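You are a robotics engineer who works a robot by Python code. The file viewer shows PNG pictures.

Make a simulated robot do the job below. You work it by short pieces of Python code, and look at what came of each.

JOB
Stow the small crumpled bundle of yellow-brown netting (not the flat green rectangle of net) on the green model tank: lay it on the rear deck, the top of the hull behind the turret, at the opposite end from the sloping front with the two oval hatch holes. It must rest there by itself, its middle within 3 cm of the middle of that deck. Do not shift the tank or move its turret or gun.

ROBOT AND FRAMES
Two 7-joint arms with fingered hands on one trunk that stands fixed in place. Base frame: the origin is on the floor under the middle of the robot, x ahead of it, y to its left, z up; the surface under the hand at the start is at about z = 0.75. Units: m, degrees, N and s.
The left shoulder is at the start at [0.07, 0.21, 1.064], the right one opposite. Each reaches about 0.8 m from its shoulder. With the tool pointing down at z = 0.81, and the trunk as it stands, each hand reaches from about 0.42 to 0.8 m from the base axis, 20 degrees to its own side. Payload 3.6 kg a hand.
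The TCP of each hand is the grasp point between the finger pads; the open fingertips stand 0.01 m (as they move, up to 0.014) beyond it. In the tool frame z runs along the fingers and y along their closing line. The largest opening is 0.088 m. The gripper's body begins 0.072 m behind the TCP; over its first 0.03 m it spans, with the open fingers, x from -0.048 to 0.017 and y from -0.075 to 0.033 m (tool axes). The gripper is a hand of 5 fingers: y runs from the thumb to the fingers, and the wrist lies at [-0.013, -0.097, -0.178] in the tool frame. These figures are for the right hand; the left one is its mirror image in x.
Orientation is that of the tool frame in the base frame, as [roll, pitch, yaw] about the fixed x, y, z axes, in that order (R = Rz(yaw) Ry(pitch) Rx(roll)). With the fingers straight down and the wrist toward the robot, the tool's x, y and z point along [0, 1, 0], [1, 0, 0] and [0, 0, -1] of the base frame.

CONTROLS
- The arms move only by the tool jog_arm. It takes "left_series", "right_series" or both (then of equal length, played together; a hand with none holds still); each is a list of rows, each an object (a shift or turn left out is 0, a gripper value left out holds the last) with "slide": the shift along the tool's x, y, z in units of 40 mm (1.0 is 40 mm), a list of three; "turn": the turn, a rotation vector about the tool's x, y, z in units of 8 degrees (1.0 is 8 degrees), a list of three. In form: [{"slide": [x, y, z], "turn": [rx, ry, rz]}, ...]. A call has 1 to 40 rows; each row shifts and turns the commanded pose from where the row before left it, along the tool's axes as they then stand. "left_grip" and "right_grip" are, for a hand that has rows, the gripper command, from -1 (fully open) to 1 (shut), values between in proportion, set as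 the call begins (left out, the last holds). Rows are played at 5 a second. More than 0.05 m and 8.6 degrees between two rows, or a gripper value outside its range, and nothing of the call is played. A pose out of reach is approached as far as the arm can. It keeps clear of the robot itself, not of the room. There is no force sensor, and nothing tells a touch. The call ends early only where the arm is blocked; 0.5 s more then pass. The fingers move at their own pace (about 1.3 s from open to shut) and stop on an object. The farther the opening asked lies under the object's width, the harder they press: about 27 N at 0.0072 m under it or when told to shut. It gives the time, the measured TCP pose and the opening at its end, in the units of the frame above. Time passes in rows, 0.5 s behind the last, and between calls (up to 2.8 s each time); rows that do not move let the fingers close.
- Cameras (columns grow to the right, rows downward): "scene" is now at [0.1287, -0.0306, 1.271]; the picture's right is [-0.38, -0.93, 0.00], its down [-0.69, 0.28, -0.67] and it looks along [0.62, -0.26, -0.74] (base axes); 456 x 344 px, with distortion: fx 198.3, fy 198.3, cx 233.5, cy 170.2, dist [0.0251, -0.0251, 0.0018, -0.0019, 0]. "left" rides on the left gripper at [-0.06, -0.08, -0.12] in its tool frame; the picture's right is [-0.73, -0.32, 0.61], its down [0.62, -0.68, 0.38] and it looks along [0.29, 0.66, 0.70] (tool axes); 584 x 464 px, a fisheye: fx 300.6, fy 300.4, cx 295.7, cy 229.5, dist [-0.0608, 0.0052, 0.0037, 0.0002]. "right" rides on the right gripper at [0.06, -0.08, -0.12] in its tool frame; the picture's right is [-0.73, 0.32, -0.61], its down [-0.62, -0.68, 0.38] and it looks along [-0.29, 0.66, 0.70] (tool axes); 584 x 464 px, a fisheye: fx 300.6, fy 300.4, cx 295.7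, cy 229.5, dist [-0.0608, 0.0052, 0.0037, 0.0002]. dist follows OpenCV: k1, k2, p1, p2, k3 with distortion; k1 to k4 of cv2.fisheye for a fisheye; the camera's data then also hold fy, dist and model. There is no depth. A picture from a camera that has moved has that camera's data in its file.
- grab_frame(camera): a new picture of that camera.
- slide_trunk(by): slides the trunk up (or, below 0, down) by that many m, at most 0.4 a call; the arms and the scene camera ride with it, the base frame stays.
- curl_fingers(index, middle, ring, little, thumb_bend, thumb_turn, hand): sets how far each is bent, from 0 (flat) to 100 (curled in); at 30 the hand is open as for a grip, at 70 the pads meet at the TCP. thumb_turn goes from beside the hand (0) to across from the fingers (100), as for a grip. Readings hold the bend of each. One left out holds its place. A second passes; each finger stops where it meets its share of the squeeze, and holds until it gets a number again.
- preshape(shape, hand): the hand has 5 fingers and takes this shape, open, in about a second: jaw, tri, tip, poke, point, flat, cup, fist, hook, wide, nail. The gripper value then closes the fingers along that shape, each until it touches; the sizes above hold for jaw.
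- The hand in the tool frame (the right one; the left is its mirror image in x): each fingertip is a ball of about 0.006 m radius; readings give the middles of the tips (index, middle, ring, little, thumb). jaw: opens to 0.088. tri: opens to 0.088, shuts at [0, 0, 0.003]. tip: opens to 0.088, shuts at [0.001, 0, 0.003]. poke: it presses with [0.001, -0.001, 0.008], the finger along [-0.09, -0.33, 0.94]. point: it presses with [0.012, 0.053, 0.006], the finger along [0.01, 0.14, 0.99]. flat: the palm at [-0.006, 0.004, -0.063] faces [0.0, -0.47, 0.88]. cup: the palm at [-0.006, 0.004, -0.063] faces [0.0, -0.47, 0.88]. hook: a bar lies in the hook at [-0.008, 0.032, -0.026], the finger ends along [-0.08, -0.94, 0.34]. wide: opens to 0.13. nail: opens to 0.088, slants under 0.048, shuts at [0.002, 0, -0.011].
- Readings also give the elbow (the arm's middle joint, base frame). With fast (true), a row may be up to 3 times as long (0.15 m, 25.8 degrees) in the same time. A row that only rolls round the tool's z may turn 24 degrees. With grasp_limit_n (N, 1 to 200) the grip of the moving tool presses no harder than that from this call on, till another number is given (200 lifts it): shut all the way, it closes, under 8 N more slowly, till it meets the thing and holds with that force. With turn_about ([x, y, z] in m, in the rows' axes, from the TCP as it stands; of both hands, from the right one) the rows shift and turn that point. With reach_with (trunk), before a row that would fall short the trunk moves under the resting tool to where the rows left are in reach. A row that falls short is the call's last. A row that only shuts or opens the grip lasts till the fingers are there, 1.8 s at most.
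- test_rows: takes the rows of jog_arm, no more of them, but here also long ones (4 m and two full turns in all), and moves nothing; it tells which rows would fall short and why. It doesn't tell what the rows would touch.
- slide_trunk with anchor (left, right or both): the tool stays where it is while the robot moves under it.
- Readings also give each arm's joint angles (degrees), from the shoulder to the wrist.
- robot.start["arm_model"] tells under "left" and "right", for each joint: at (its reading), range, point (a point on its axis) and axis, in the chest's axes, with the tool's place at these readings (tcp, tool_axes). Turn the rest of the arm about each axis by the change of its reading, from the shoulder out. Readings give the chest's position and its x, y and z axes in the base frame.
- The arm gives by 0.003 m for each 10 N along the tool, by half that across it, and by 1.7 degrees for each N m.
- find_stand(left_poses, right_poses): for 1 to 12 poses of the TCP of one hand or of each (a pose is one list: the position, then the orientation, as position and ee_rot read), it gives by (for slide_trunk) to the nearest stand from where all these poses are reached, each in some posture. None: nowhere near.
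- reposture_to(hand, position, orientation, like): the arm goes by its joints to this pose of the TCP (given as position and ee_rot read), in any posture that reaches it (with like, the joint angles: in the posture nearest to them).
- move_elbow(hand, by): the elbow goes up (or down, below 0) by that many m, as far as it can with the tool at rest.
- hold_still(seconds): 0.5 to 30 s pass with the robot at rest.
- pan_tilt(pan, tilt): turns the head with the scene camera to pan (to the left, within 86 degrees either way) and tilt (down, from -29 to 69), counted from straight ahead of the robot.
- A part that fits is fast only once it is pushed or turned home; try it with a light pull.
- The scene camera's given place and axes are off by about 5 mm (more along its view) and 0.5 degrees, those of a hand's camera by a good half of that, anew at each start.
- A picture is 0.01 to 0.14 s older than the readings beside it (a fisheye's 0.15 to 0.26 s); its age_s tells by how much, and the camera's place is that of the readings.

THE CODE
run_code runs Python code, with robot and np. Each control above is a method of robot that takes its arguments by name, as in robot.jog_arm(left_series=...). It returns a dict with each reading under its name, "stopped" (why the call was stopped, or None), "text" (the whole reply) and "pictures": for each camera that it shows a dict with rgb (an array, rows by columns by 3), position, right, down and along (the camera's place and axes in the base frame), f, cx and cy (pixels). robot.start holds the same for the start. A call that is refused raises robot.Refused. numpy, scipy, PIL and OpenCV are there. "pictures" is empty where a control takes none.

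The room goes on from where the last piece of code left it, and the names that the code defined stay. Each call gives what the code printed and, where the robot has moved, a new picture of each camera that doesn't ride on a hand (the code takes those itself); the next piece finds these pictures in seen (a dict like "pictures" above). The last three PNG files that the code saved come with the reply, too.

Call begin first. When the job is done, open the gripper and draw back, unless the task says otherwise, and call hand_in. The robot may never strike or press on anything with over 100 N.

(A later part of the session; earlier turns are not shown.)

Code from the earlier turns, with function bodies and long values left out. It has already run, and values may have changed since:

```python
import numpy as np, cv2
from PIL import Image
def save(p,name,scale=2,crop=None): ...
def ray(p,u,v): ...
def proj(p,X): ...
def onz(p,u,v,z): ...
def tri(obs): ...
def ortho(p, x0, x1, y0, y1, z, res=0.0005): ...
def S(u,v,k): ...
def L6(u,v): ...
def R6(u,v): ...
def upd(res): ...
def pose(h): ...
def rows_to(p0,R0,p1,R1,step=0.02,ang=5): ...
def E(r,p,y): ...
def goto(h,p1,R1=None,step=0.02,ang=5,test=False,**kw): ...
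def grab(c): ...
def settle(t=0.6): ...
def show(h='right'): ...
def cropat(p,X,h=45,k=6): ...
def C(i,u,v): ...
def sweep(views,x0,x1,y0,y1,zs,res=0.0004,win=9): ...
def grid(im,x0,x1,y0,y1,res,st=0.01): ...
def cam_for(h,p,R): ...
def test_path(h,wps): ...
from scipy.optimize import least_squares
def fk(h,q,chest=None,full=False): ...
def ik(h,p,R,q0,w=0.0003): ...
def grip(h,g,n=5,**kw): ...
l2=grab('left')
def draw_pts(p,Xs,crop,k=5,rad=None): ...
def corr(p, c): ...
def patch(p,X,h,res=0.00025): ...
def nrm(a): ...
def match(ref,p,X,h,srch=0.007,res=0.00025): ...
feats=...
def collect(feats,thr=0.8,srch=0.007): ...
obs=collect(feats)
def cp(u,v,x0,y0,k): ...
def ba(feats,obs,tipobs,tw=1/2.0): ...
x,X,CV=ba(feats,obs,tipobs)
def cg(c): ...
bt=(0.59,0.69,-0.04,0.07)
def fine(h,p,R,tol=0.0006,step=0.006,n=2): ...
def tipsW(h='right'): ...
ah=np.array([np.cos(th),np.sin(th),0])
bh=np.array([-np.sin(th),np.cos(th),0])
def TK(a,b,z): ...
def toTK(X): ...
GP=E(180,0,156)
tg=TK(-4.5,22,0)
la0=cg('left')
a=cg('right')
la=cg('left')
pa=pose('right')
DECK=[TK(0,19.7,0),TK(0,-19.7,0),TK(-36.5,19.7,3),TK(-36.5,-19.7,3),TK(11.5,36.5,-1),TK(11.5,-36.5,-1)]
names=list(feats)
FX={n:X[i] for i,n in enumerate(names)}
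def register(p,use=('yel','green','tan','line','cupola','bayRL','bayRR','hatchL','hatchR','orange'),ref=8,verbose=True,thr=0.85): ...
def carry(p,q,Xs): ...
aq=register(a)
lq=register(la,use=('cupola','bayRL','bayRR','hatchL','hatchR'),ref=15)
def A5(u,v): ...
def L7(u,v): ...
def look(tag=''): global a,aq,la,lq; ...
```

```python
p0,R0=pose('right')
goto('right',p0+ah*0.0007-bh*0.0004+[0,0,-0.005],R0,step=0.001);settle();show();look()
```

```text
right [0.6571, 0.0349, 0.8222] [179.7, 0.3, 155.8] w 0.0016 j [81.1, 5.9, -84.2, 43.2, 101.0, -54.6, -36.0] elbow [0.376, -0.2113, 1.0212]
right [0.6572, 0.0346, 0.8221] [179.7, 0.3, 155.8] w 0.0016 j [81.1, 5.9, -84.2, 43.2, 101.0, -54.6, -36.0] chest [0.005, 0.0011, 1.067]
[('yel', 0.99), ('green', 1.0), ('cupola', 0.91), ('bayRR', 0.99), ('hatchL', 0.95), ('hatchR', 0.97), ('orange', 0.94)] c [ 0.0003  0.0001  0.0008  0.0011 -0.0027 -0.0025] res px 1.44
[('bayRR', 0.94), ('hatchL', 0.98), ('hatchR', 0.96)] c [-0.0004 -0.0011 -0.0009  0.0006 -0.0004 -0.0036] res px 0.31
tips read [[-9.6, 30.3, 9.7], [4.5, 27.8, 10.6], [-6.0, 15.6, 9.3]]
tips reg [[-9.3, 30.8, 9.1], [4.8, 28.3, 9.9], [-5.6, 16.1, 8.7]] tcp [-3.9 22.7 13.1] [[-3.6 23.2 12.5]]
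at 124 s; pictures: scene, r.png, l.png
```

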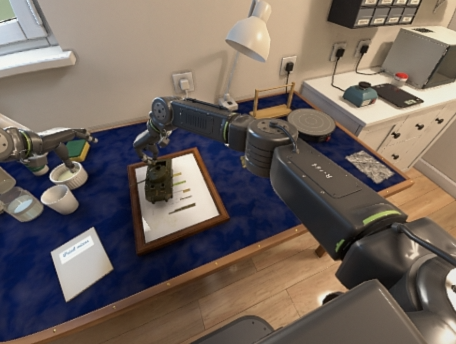

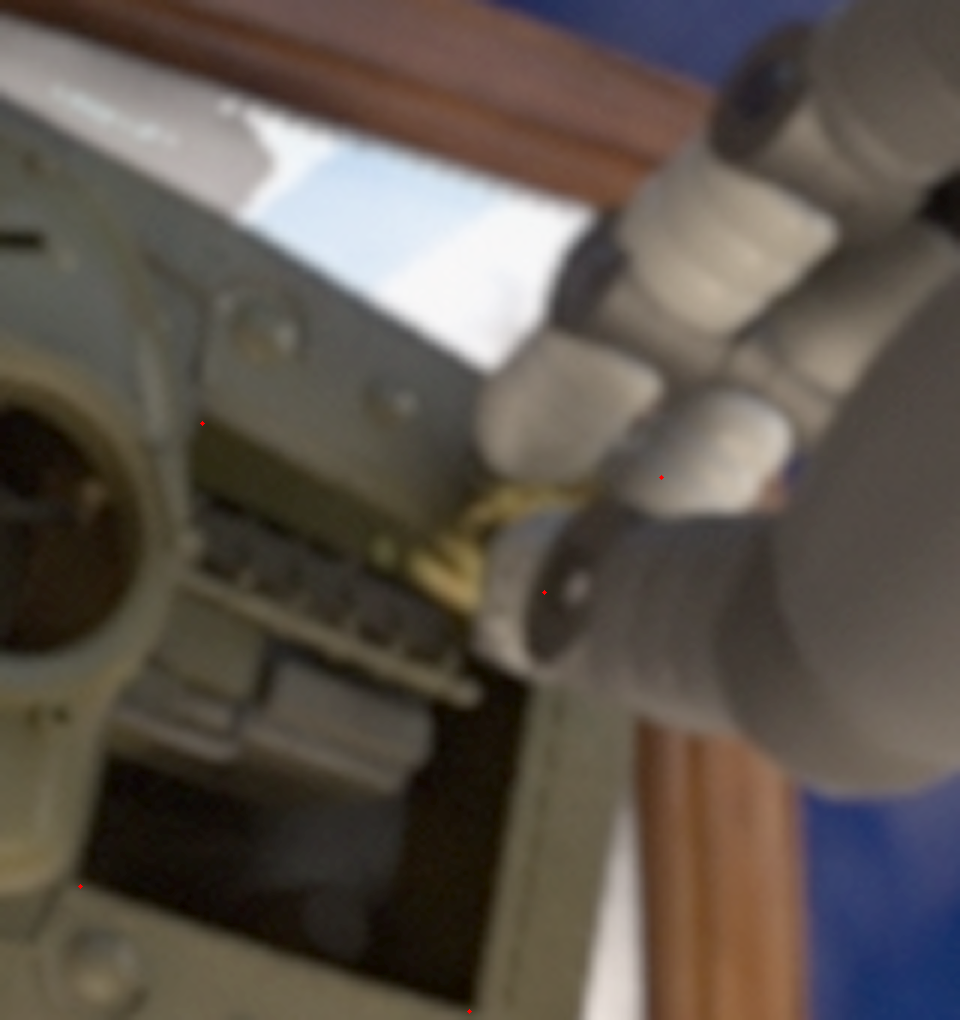

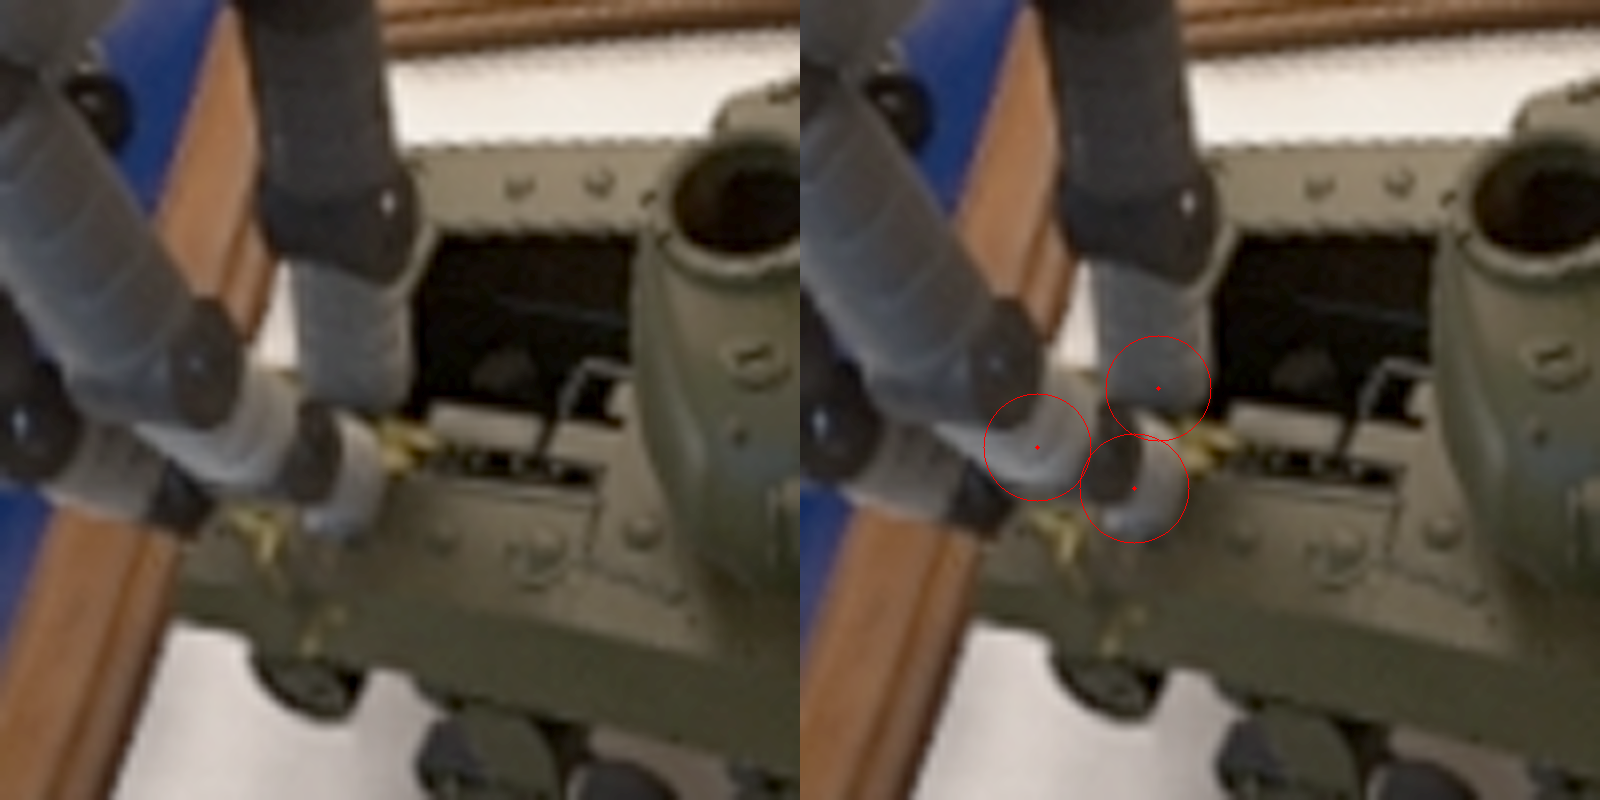

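```python
p0,R0=pose('right')
goto('right',p0-ah*0.0015-bh*0.0017+[0,0,-0.0004],R0,step=0.001);settle();show();print(toTK(pose('right')[0]),toTK(tipsW()).tolist())
ims=[(cg('right'),cg('left'))]
for g in [0.75,0.58,0.4]:
    grip('right',g,n=4); ims.append((cg('right'),cg('left')))
print(toTK(pose('right')[0]),toTK(tipsW()).tolist())
Image.fromarray(np.hstack([draw_pts(i[0],[],(215,220,325,350),4) for i in ims])).save('r.png')
Image.fromarray(np.hstack([draw_pts(i[1],[],(425,130,500,200),6) for i in ims])).save('l.png')
```

```text
right [0.6549, 0.0332, 0.8201] [179.7, 0.3, 155.8] w 0.0016 j [81.0, 6.8, -84.4, 44.8, 100.6, -54.3, -35.1] elbow [0.3727, -0.2175, 1.0218]
right [0.6548, 0.0332, 0.8203] [179.7, 0.3, 155.8] w 0.0016 j [81.0, 6.8, -84.4, 44.8, 100.6, -54.3, -35.1] chest [0.005, 0.0011, 1.067]
[-6.  20.9 11.3] [[-11.7, 28.5, 7.9], [2.4, 26.0, 8.8], [-8.1, 13.8, 7.5]]
grip 0.75 0.0108 [[0.0068, 0.0128, 0.0033], [-0.0075, 0.0104, 0.0032], [-0.0197, -0.0065, -0.0468], [-0.0298, -0.0071, -0.0519], [0.0001, -0.0121, 0.0034]] [65.0, 65.0, 96.0, 96.0, 65.0, 100.0]
grip 0.58 0.0185 [[0.0075, 0.0167, 0.0031], [-0.0073, 0.0151, 0.0033], [-0.0197, -0.0065, -0.0468], [-0.0298, -0.0071, -0.0519], [0.0001, -0.0166, 0.0026]] [61.0, 62.0, 96.0, 96.0, 62.0, 100.0]
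grip 0.4 0.0254 [[0.0063, 0.0192, 0.0034], [-0.0068, 0.0187, 0.0037], [-0.0197, -0.0065, -0.0468], [-0.0298, -0.0071, -0.0519], [-0.001, -0.0198, 0.0025]] [58.0, 58.0, 96.0, 96.0, 60.0, 100.0]
[-5.9 20.4 11.3] [[-7.5, 40.5, 8.0], [5.1, 37.0, 7.7], [-9.5, 0.9, 8.7]]
at 130 s; pictures: scene, r.png, l.png
```

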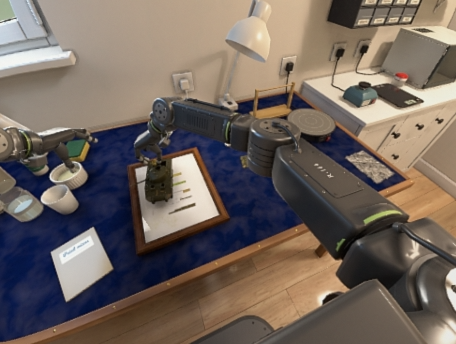

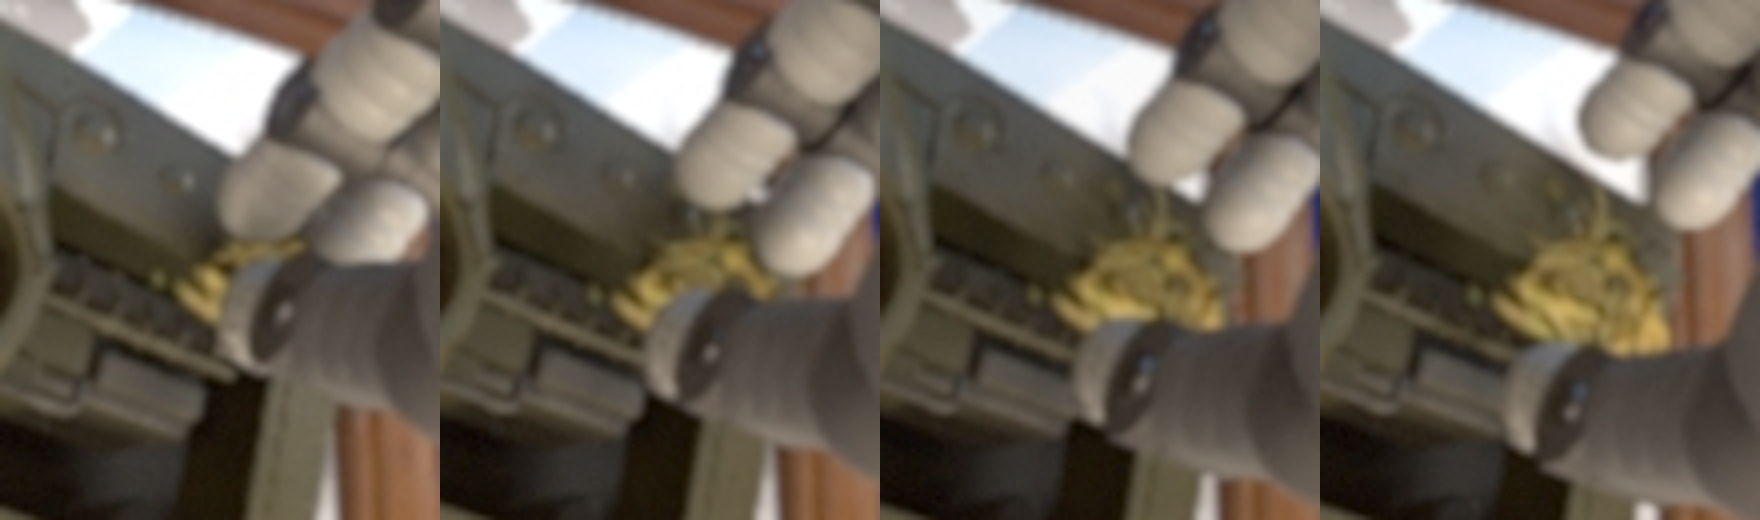

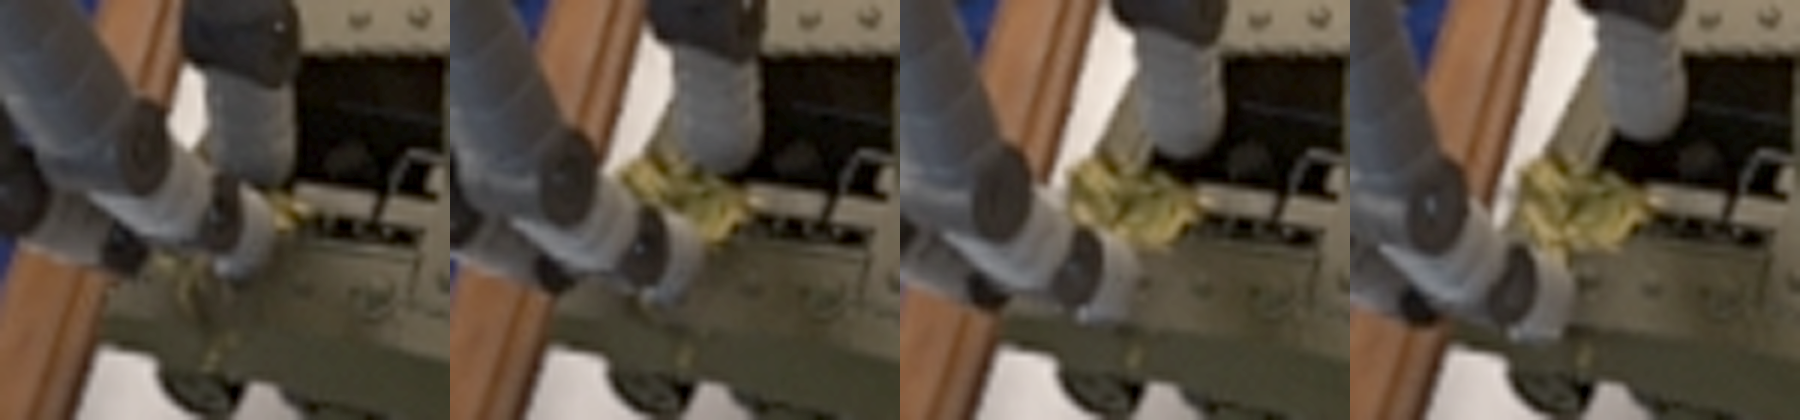

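```python
p0,R0=pose('right')
goto('right',p0+[0,0,0.012],R0,step=0.002,right_grip=0.25)
goto('right',p0+[0,0,0.05],R0,step=0.006);settle(1.0);show()
a=cg('right');la=cg('left')
aq=register(a,use=('yel','green','tan','line','cupola','bayRR','hatchL','hatchR','orange')); lq=register(la,use=('bayRR','hatchL','hatchR'),ref=15)
Image.fromarray(draw_pts(aq,DECK,(170,210,310,370),6)).save('r.png')
Image.fromarray(draw_pts(lq,DECK,(420,110,520,210),9)).save('l.png')
Image.fromarray(np.hstack([grid((255*(ortho(p,*bt,0.814,0.00018)/255.)**0.7).astype(np.uint8),*bt,0.00018) for p in (aq,lq)])).save('o.png')
```

```text
right [0.6549, 0.0337, 0.8332] [179.7, 0.3, 155.8] w 0.032 j [82.0, 7.1, -84.0, 45.5, 100.5, -55.3, -34.3] elbow [0.3779, -0.2179, 1.0294]
right [0.6553, 0.032, 0.87] [179.7, 0.3, 155.8] w 0.032 j [85.8, 7.8, -84.6, 46.9, 102.4, -57.6, -32.4] elbow [0.3772, -0.2215, 1.0512]
right [0.6555, 0.032, 0.8701] [179.7, 0.3, 155.8] w 0.032 j [85.8, 7.8, -84.6, 46.9, 102.4, -57.6, -32.4] chest [0.0046, 0.0011, 1.0685]
[('yel', 1.0), ('green', 1.0), ('tan', 1.0), ('cupola', 0.95), ('bayRR', 0.99), ('hatchL', 0.92), ('hatchR', 0.98), ('orange', 0.96)] c [ 0.001   0.0001  0.0009  0.0015 -0.0012 -0.0017] res px 0.93
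[('bayRR', 1.0), ('hatchL', 0.99), ('hatchR', 0.98)] c [ 0.     -0.0013 -0.0006  0.0002  0.0006 -0.0035] res px 0.37
at 134 s; pictures: scene, r.png, l.png, o.png
```

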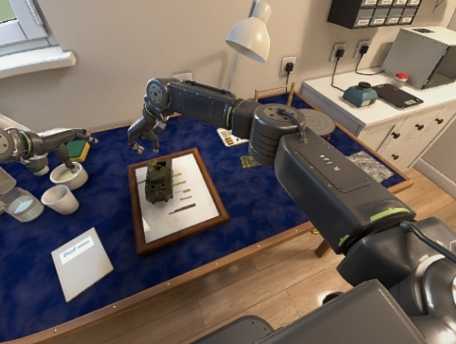

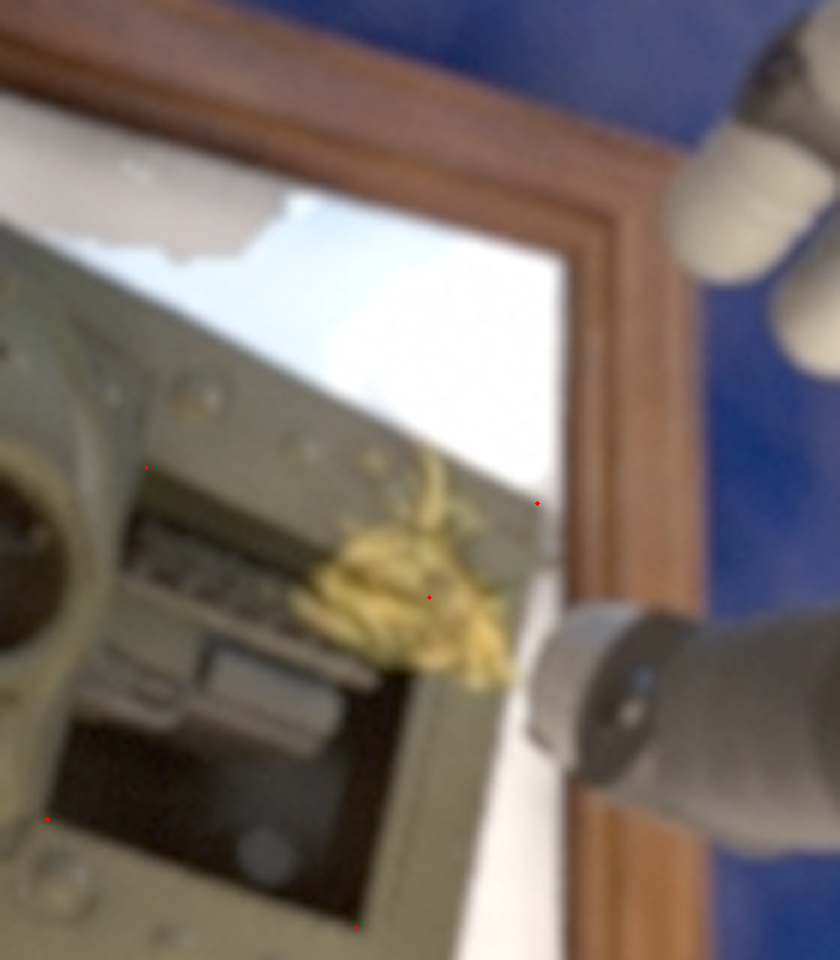

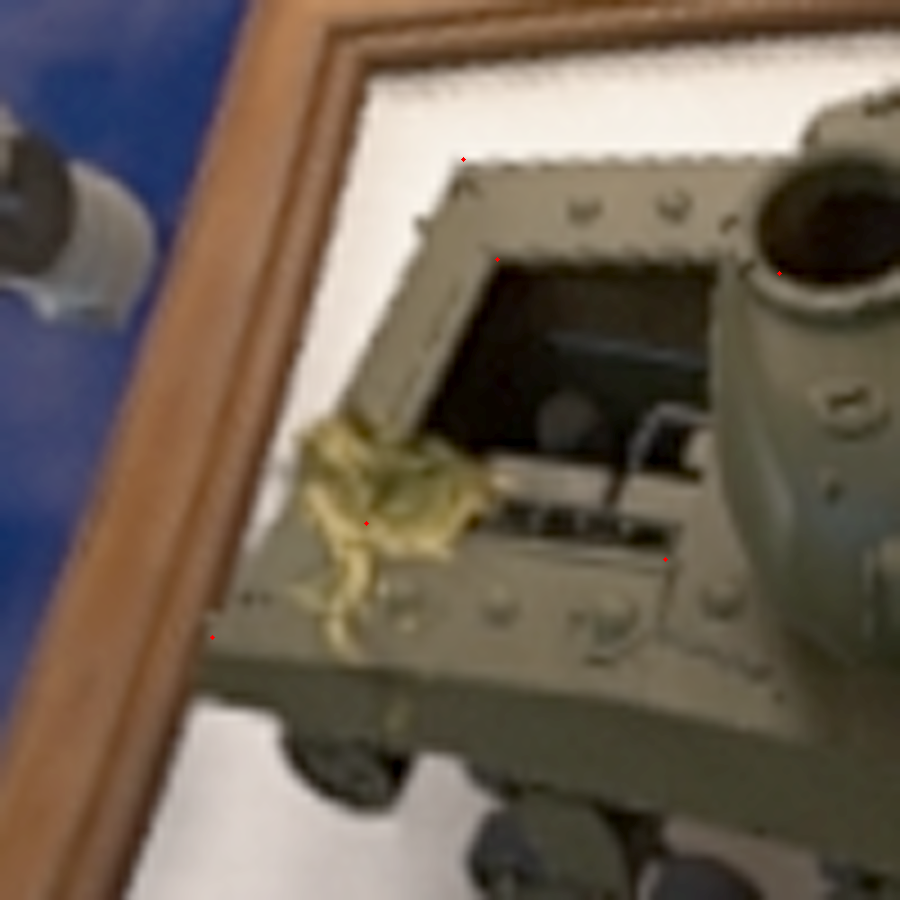

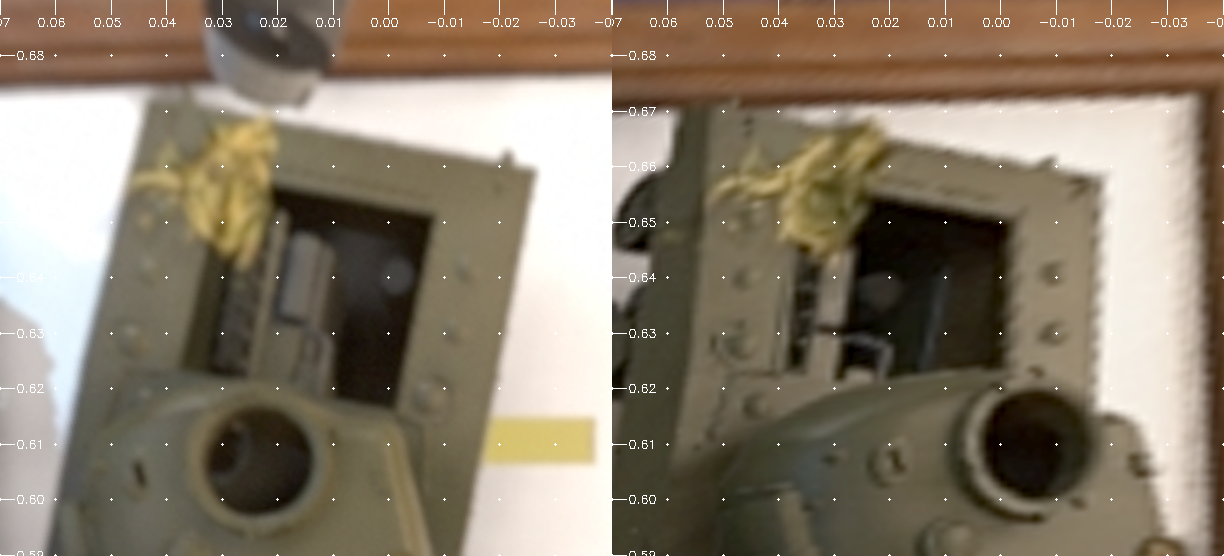

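```python
lA=la
goto('right',[0.655,0.0,0.90],GP,step=0.012);settle(0.6)
a2=register(cg('right'),use=('yel','green','tan','line','cupola','bayRR','hatchL','hatchR','orange'))
goto('right',[0.55,-0.16,0.96],GP,step=0.02,right_grip=-1);settle(20)
lB=cg('left'); lq2=register(lB,use=('bayRR','hatchL','hatchR'),ref=15)
def mask_c(p):
    u,v=proj(p,TK(-4,20,5))[0]; im=p['rgb'].astype(int)
    yy,xx=np.mgrid[:im.shape[0],:im.shape[1]]
    m=(im[...,0]-im[...,2]>38)&(im[...,1]>0.78*im[...,0])&(im[...,1]>65)&(np.hypot(xx-u,yy-v)<0.022*p['f']/np.linalg.norm(TK(-4,20,5)-p['position']))
    return xx[m].mean(),yy[m].mean(),m.sum()
cen=[(p,*mask_c(p)[:2]) for p in (aq,a2,lq2)]; print([mask_c(p) for p in (aq,a2,lq,lq2)])
Xc,e=tri(cen); c=toTK(Xc); print('bundle middle',Xc,c,e)
for am in(-12,-16,-20): print('deck middle at',am,'distance mm',np.hypot(c[0]-am,c[1]).round(1))
# tank before/after in the left camera, which has stood still
def sh(A,Bm,box):
    x0,y0,x1,y1=box; g=lambda p: cv2.cvtColor(p['rgb'][y0:y1,x0:x1],cv2.COLOR_RGB2GRAY).astype(np.float32)
    return np.round(cv2.phaseCorrelate(g(A),g(Bm),cv2.createHanningWindow((x1-x0,y1-y0),cv2.CV_32F))[0],2)
for n,box in [('turret',(495,110,565,185)),('gun',(528,190,560,245)),('wheels',(465,190,525,230)),('frame corner',(380,230,440,290))]: print(n,sh(l2,lB,box))
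Image.fromarray(np.hstack([draw_pts(p,[],(425,100,584,255),4) for p in (l2,lA,lB)])).save('l.png')
save(a2,'r.png',2)
```

```text
right [0.6561, -0.0009, 0.9016] [-179.9, 0.0, 156.2] w 0.0324 j [88.2, 12.6, -82.7, 50.6, 103.1, -62.0, -32.7] elbow [0.3742, -0.2503, 1.0649]
[('yel', 0.99), ('green', 1.0), ('tan', 1.0), ('line', 0.99), ('cupola', 0.98), ('bayRR', 0.99), ('hatchL', 0.96), ('hatchR', 0.98), ('orange', 0.98)] c [ 0.0008 -0.0008 -0.      0.0019 -0.0007 -0.0003] res px 1.25
right [0.5494, -0.162, 0.9574] [-179.9, 0.0, 156.2] w 0.0813 j [89.8, 50.2, -78.7, 92.9, 105.4, -67.1, -25.2] elbow [0.2896, -0.4299, 1.0808]
[('bayRR', 0.99), ('hatchL', 0.98), ('hatchR', 0.96)] c [-0.0002 -0.0008 -0.0004  0.0007 -0.0002 -0.0023] res px 0.21
[(np.float64(239.76005025125627), np.float64(307.6683417085427), np.int64(796)), (np.float64(225.5141776937618), np.float64(275.51228733459357), np.int64(529)), (np.float64(460.7892976588629), np.float64(166.92307692307693), np.int64(299)), (np.float64(460.9874055415617), np.float64(164.10327455919395), np.int64(397))]
bundle middle [0.6575 0.0302 0.8134] [-2.7 18.4  4.4] [0.0006, 0.0005, 0.0003]
deck middle at -12 distance mm 20.6
deck middle at -16 distance mm 22.7
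deck middle at -20 distance mm 25.3
turret [-0.02  0.49]
gun [-0.02 -0.36]
wheels [ 0.02 -0.31]
frame corner [-0.02 -0.37]
at 159 s; pictures: scene, l.png, r.png
```

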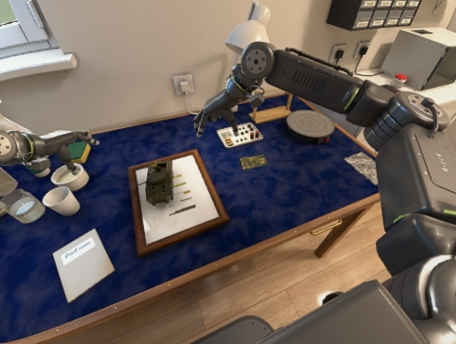

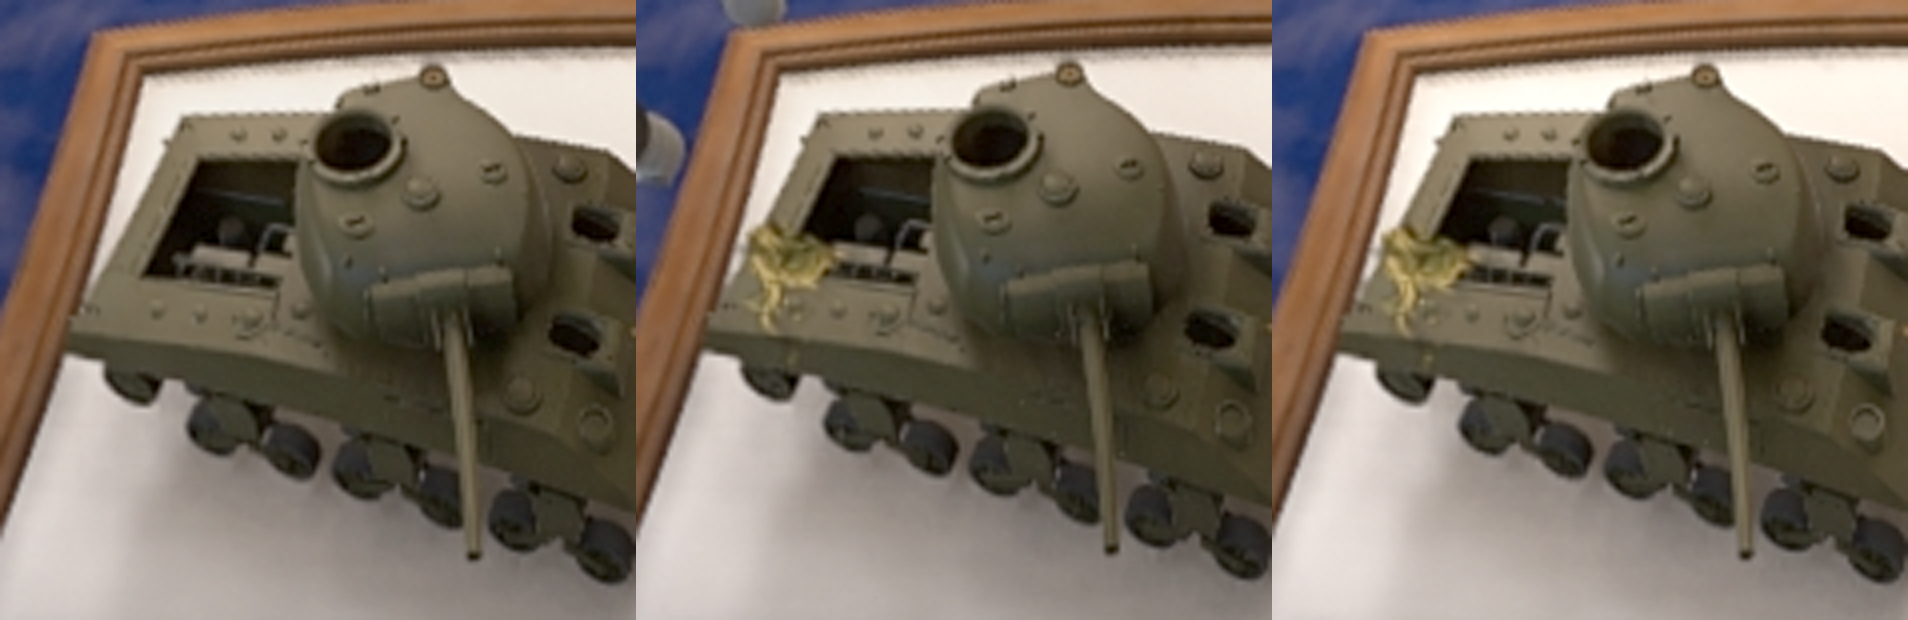

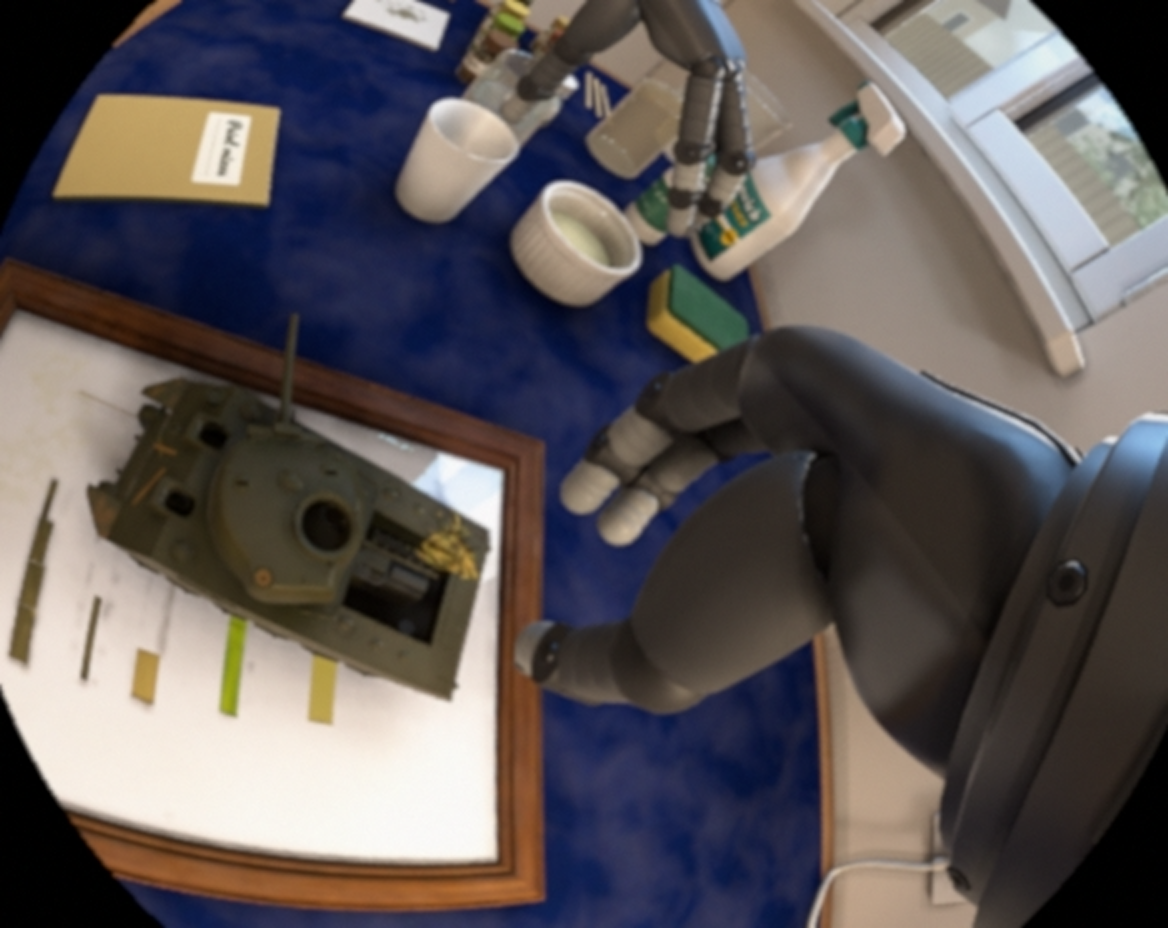

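```python
t=goto('left',[0.54,0.24,0.97],E(180,0,85),test=True); print(t)
if t.startswith('every'):
    goto('left',[0.54,0.24,0.97],E(180,0,85),step=0.015)
settle(2);show();show('left')
lf=cg('left'); save(lf,'l.png',2); save(grab('scene'),'s.png',3)
```

```text
every row is in reach
left fingertips at the last pose, as now bent (base frame): [[0.588, 0.229, 0.968], [0.59, 0.243, 0.967], [0.591, 0.257, 0.97], [0.59, 0.27, 0.986], [0.49, 0.242, 0.968]]
left [0.5399, 0.2376, 0.9684] [179.9, -0.2, 85.0] w 0.0879 j [-32.1, 136.1, 28.5, 112.2, 89.7, -39.0, 55.3] elbow [0.2179, 0.4109, 1.2511]
right [0.5495, -0.1616, 0.9578] [179.6, 0.0, 156.1] w 0.0813 j [90.4, 50.1, -78.4, 92.5, 106.1, -67.6, -25.2] chest [0.0031, 0.0003, 1.0685]
left [0.5398, 0.2376, 0.9682] [-180.0, -0.2, 85.0] w 0.0879 j [-32.1, 136.2, 28.5, 112.2, 89.8, -39.0, 55.2] chest [0.0031, 0.0003, 1.0685]
at 167 s; pictures: scene, l.png, s.png
```

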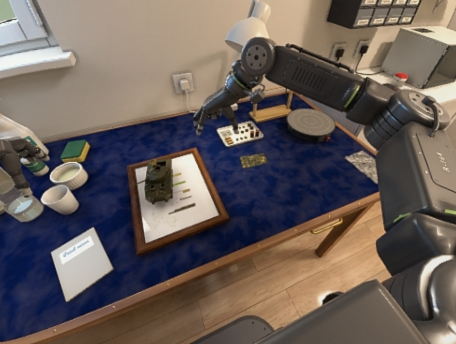

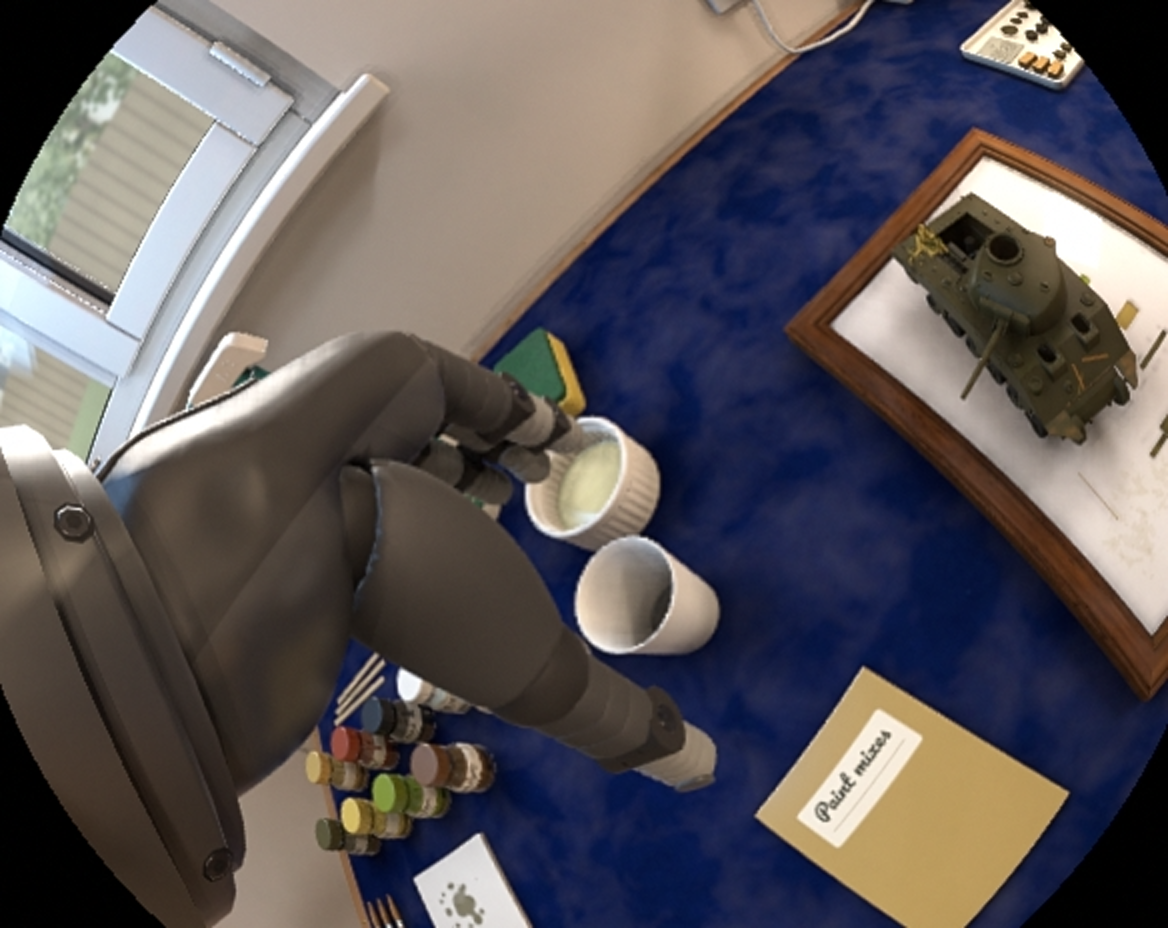

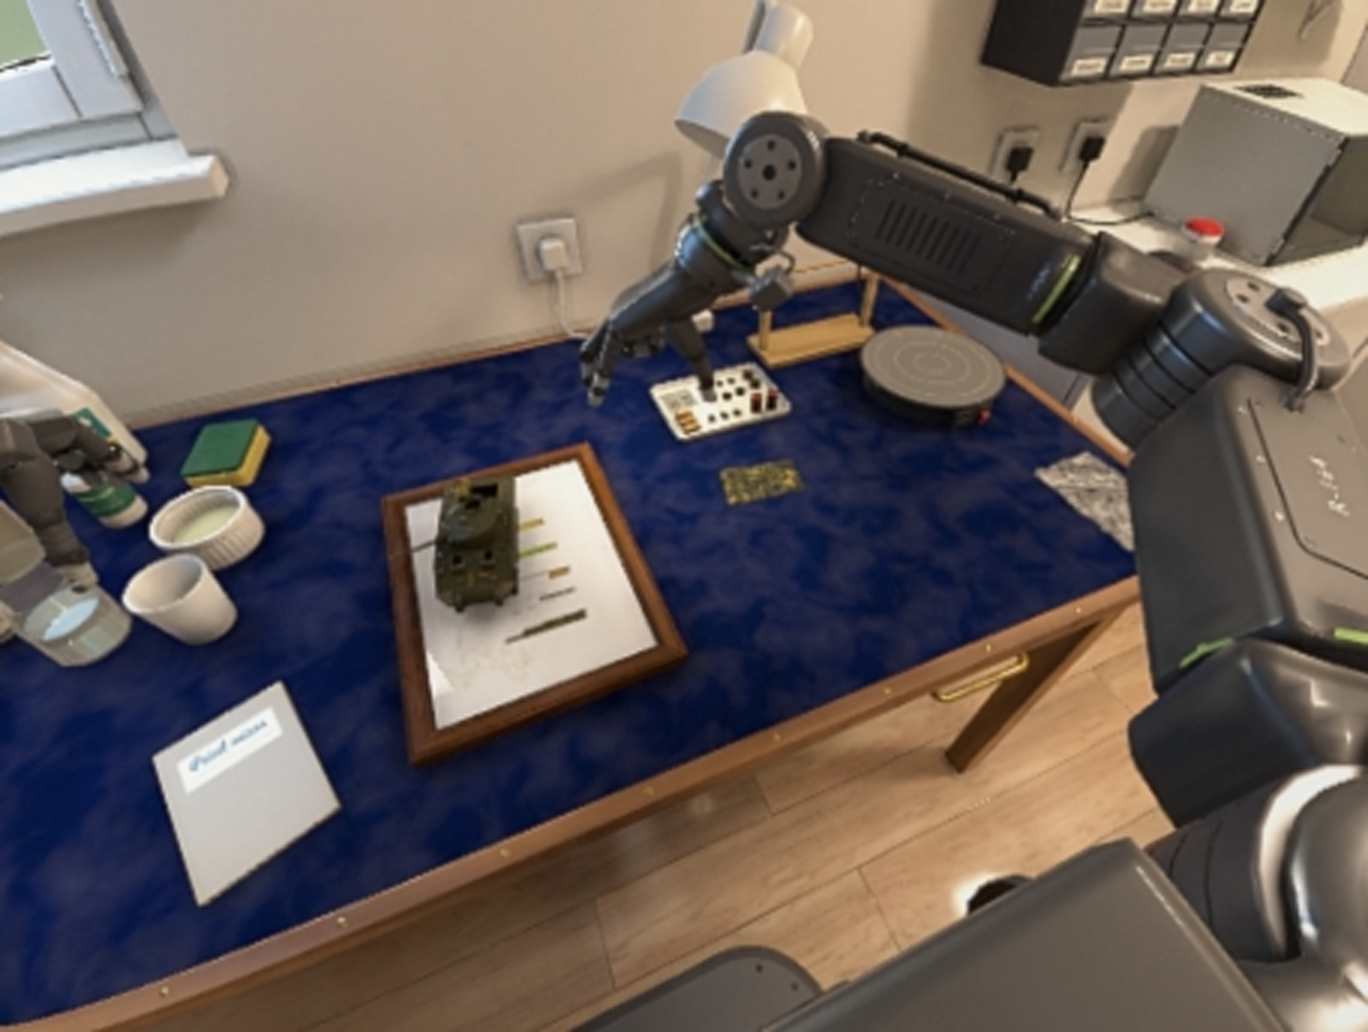

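Request:
hand_in()

```text
Handed in.
```

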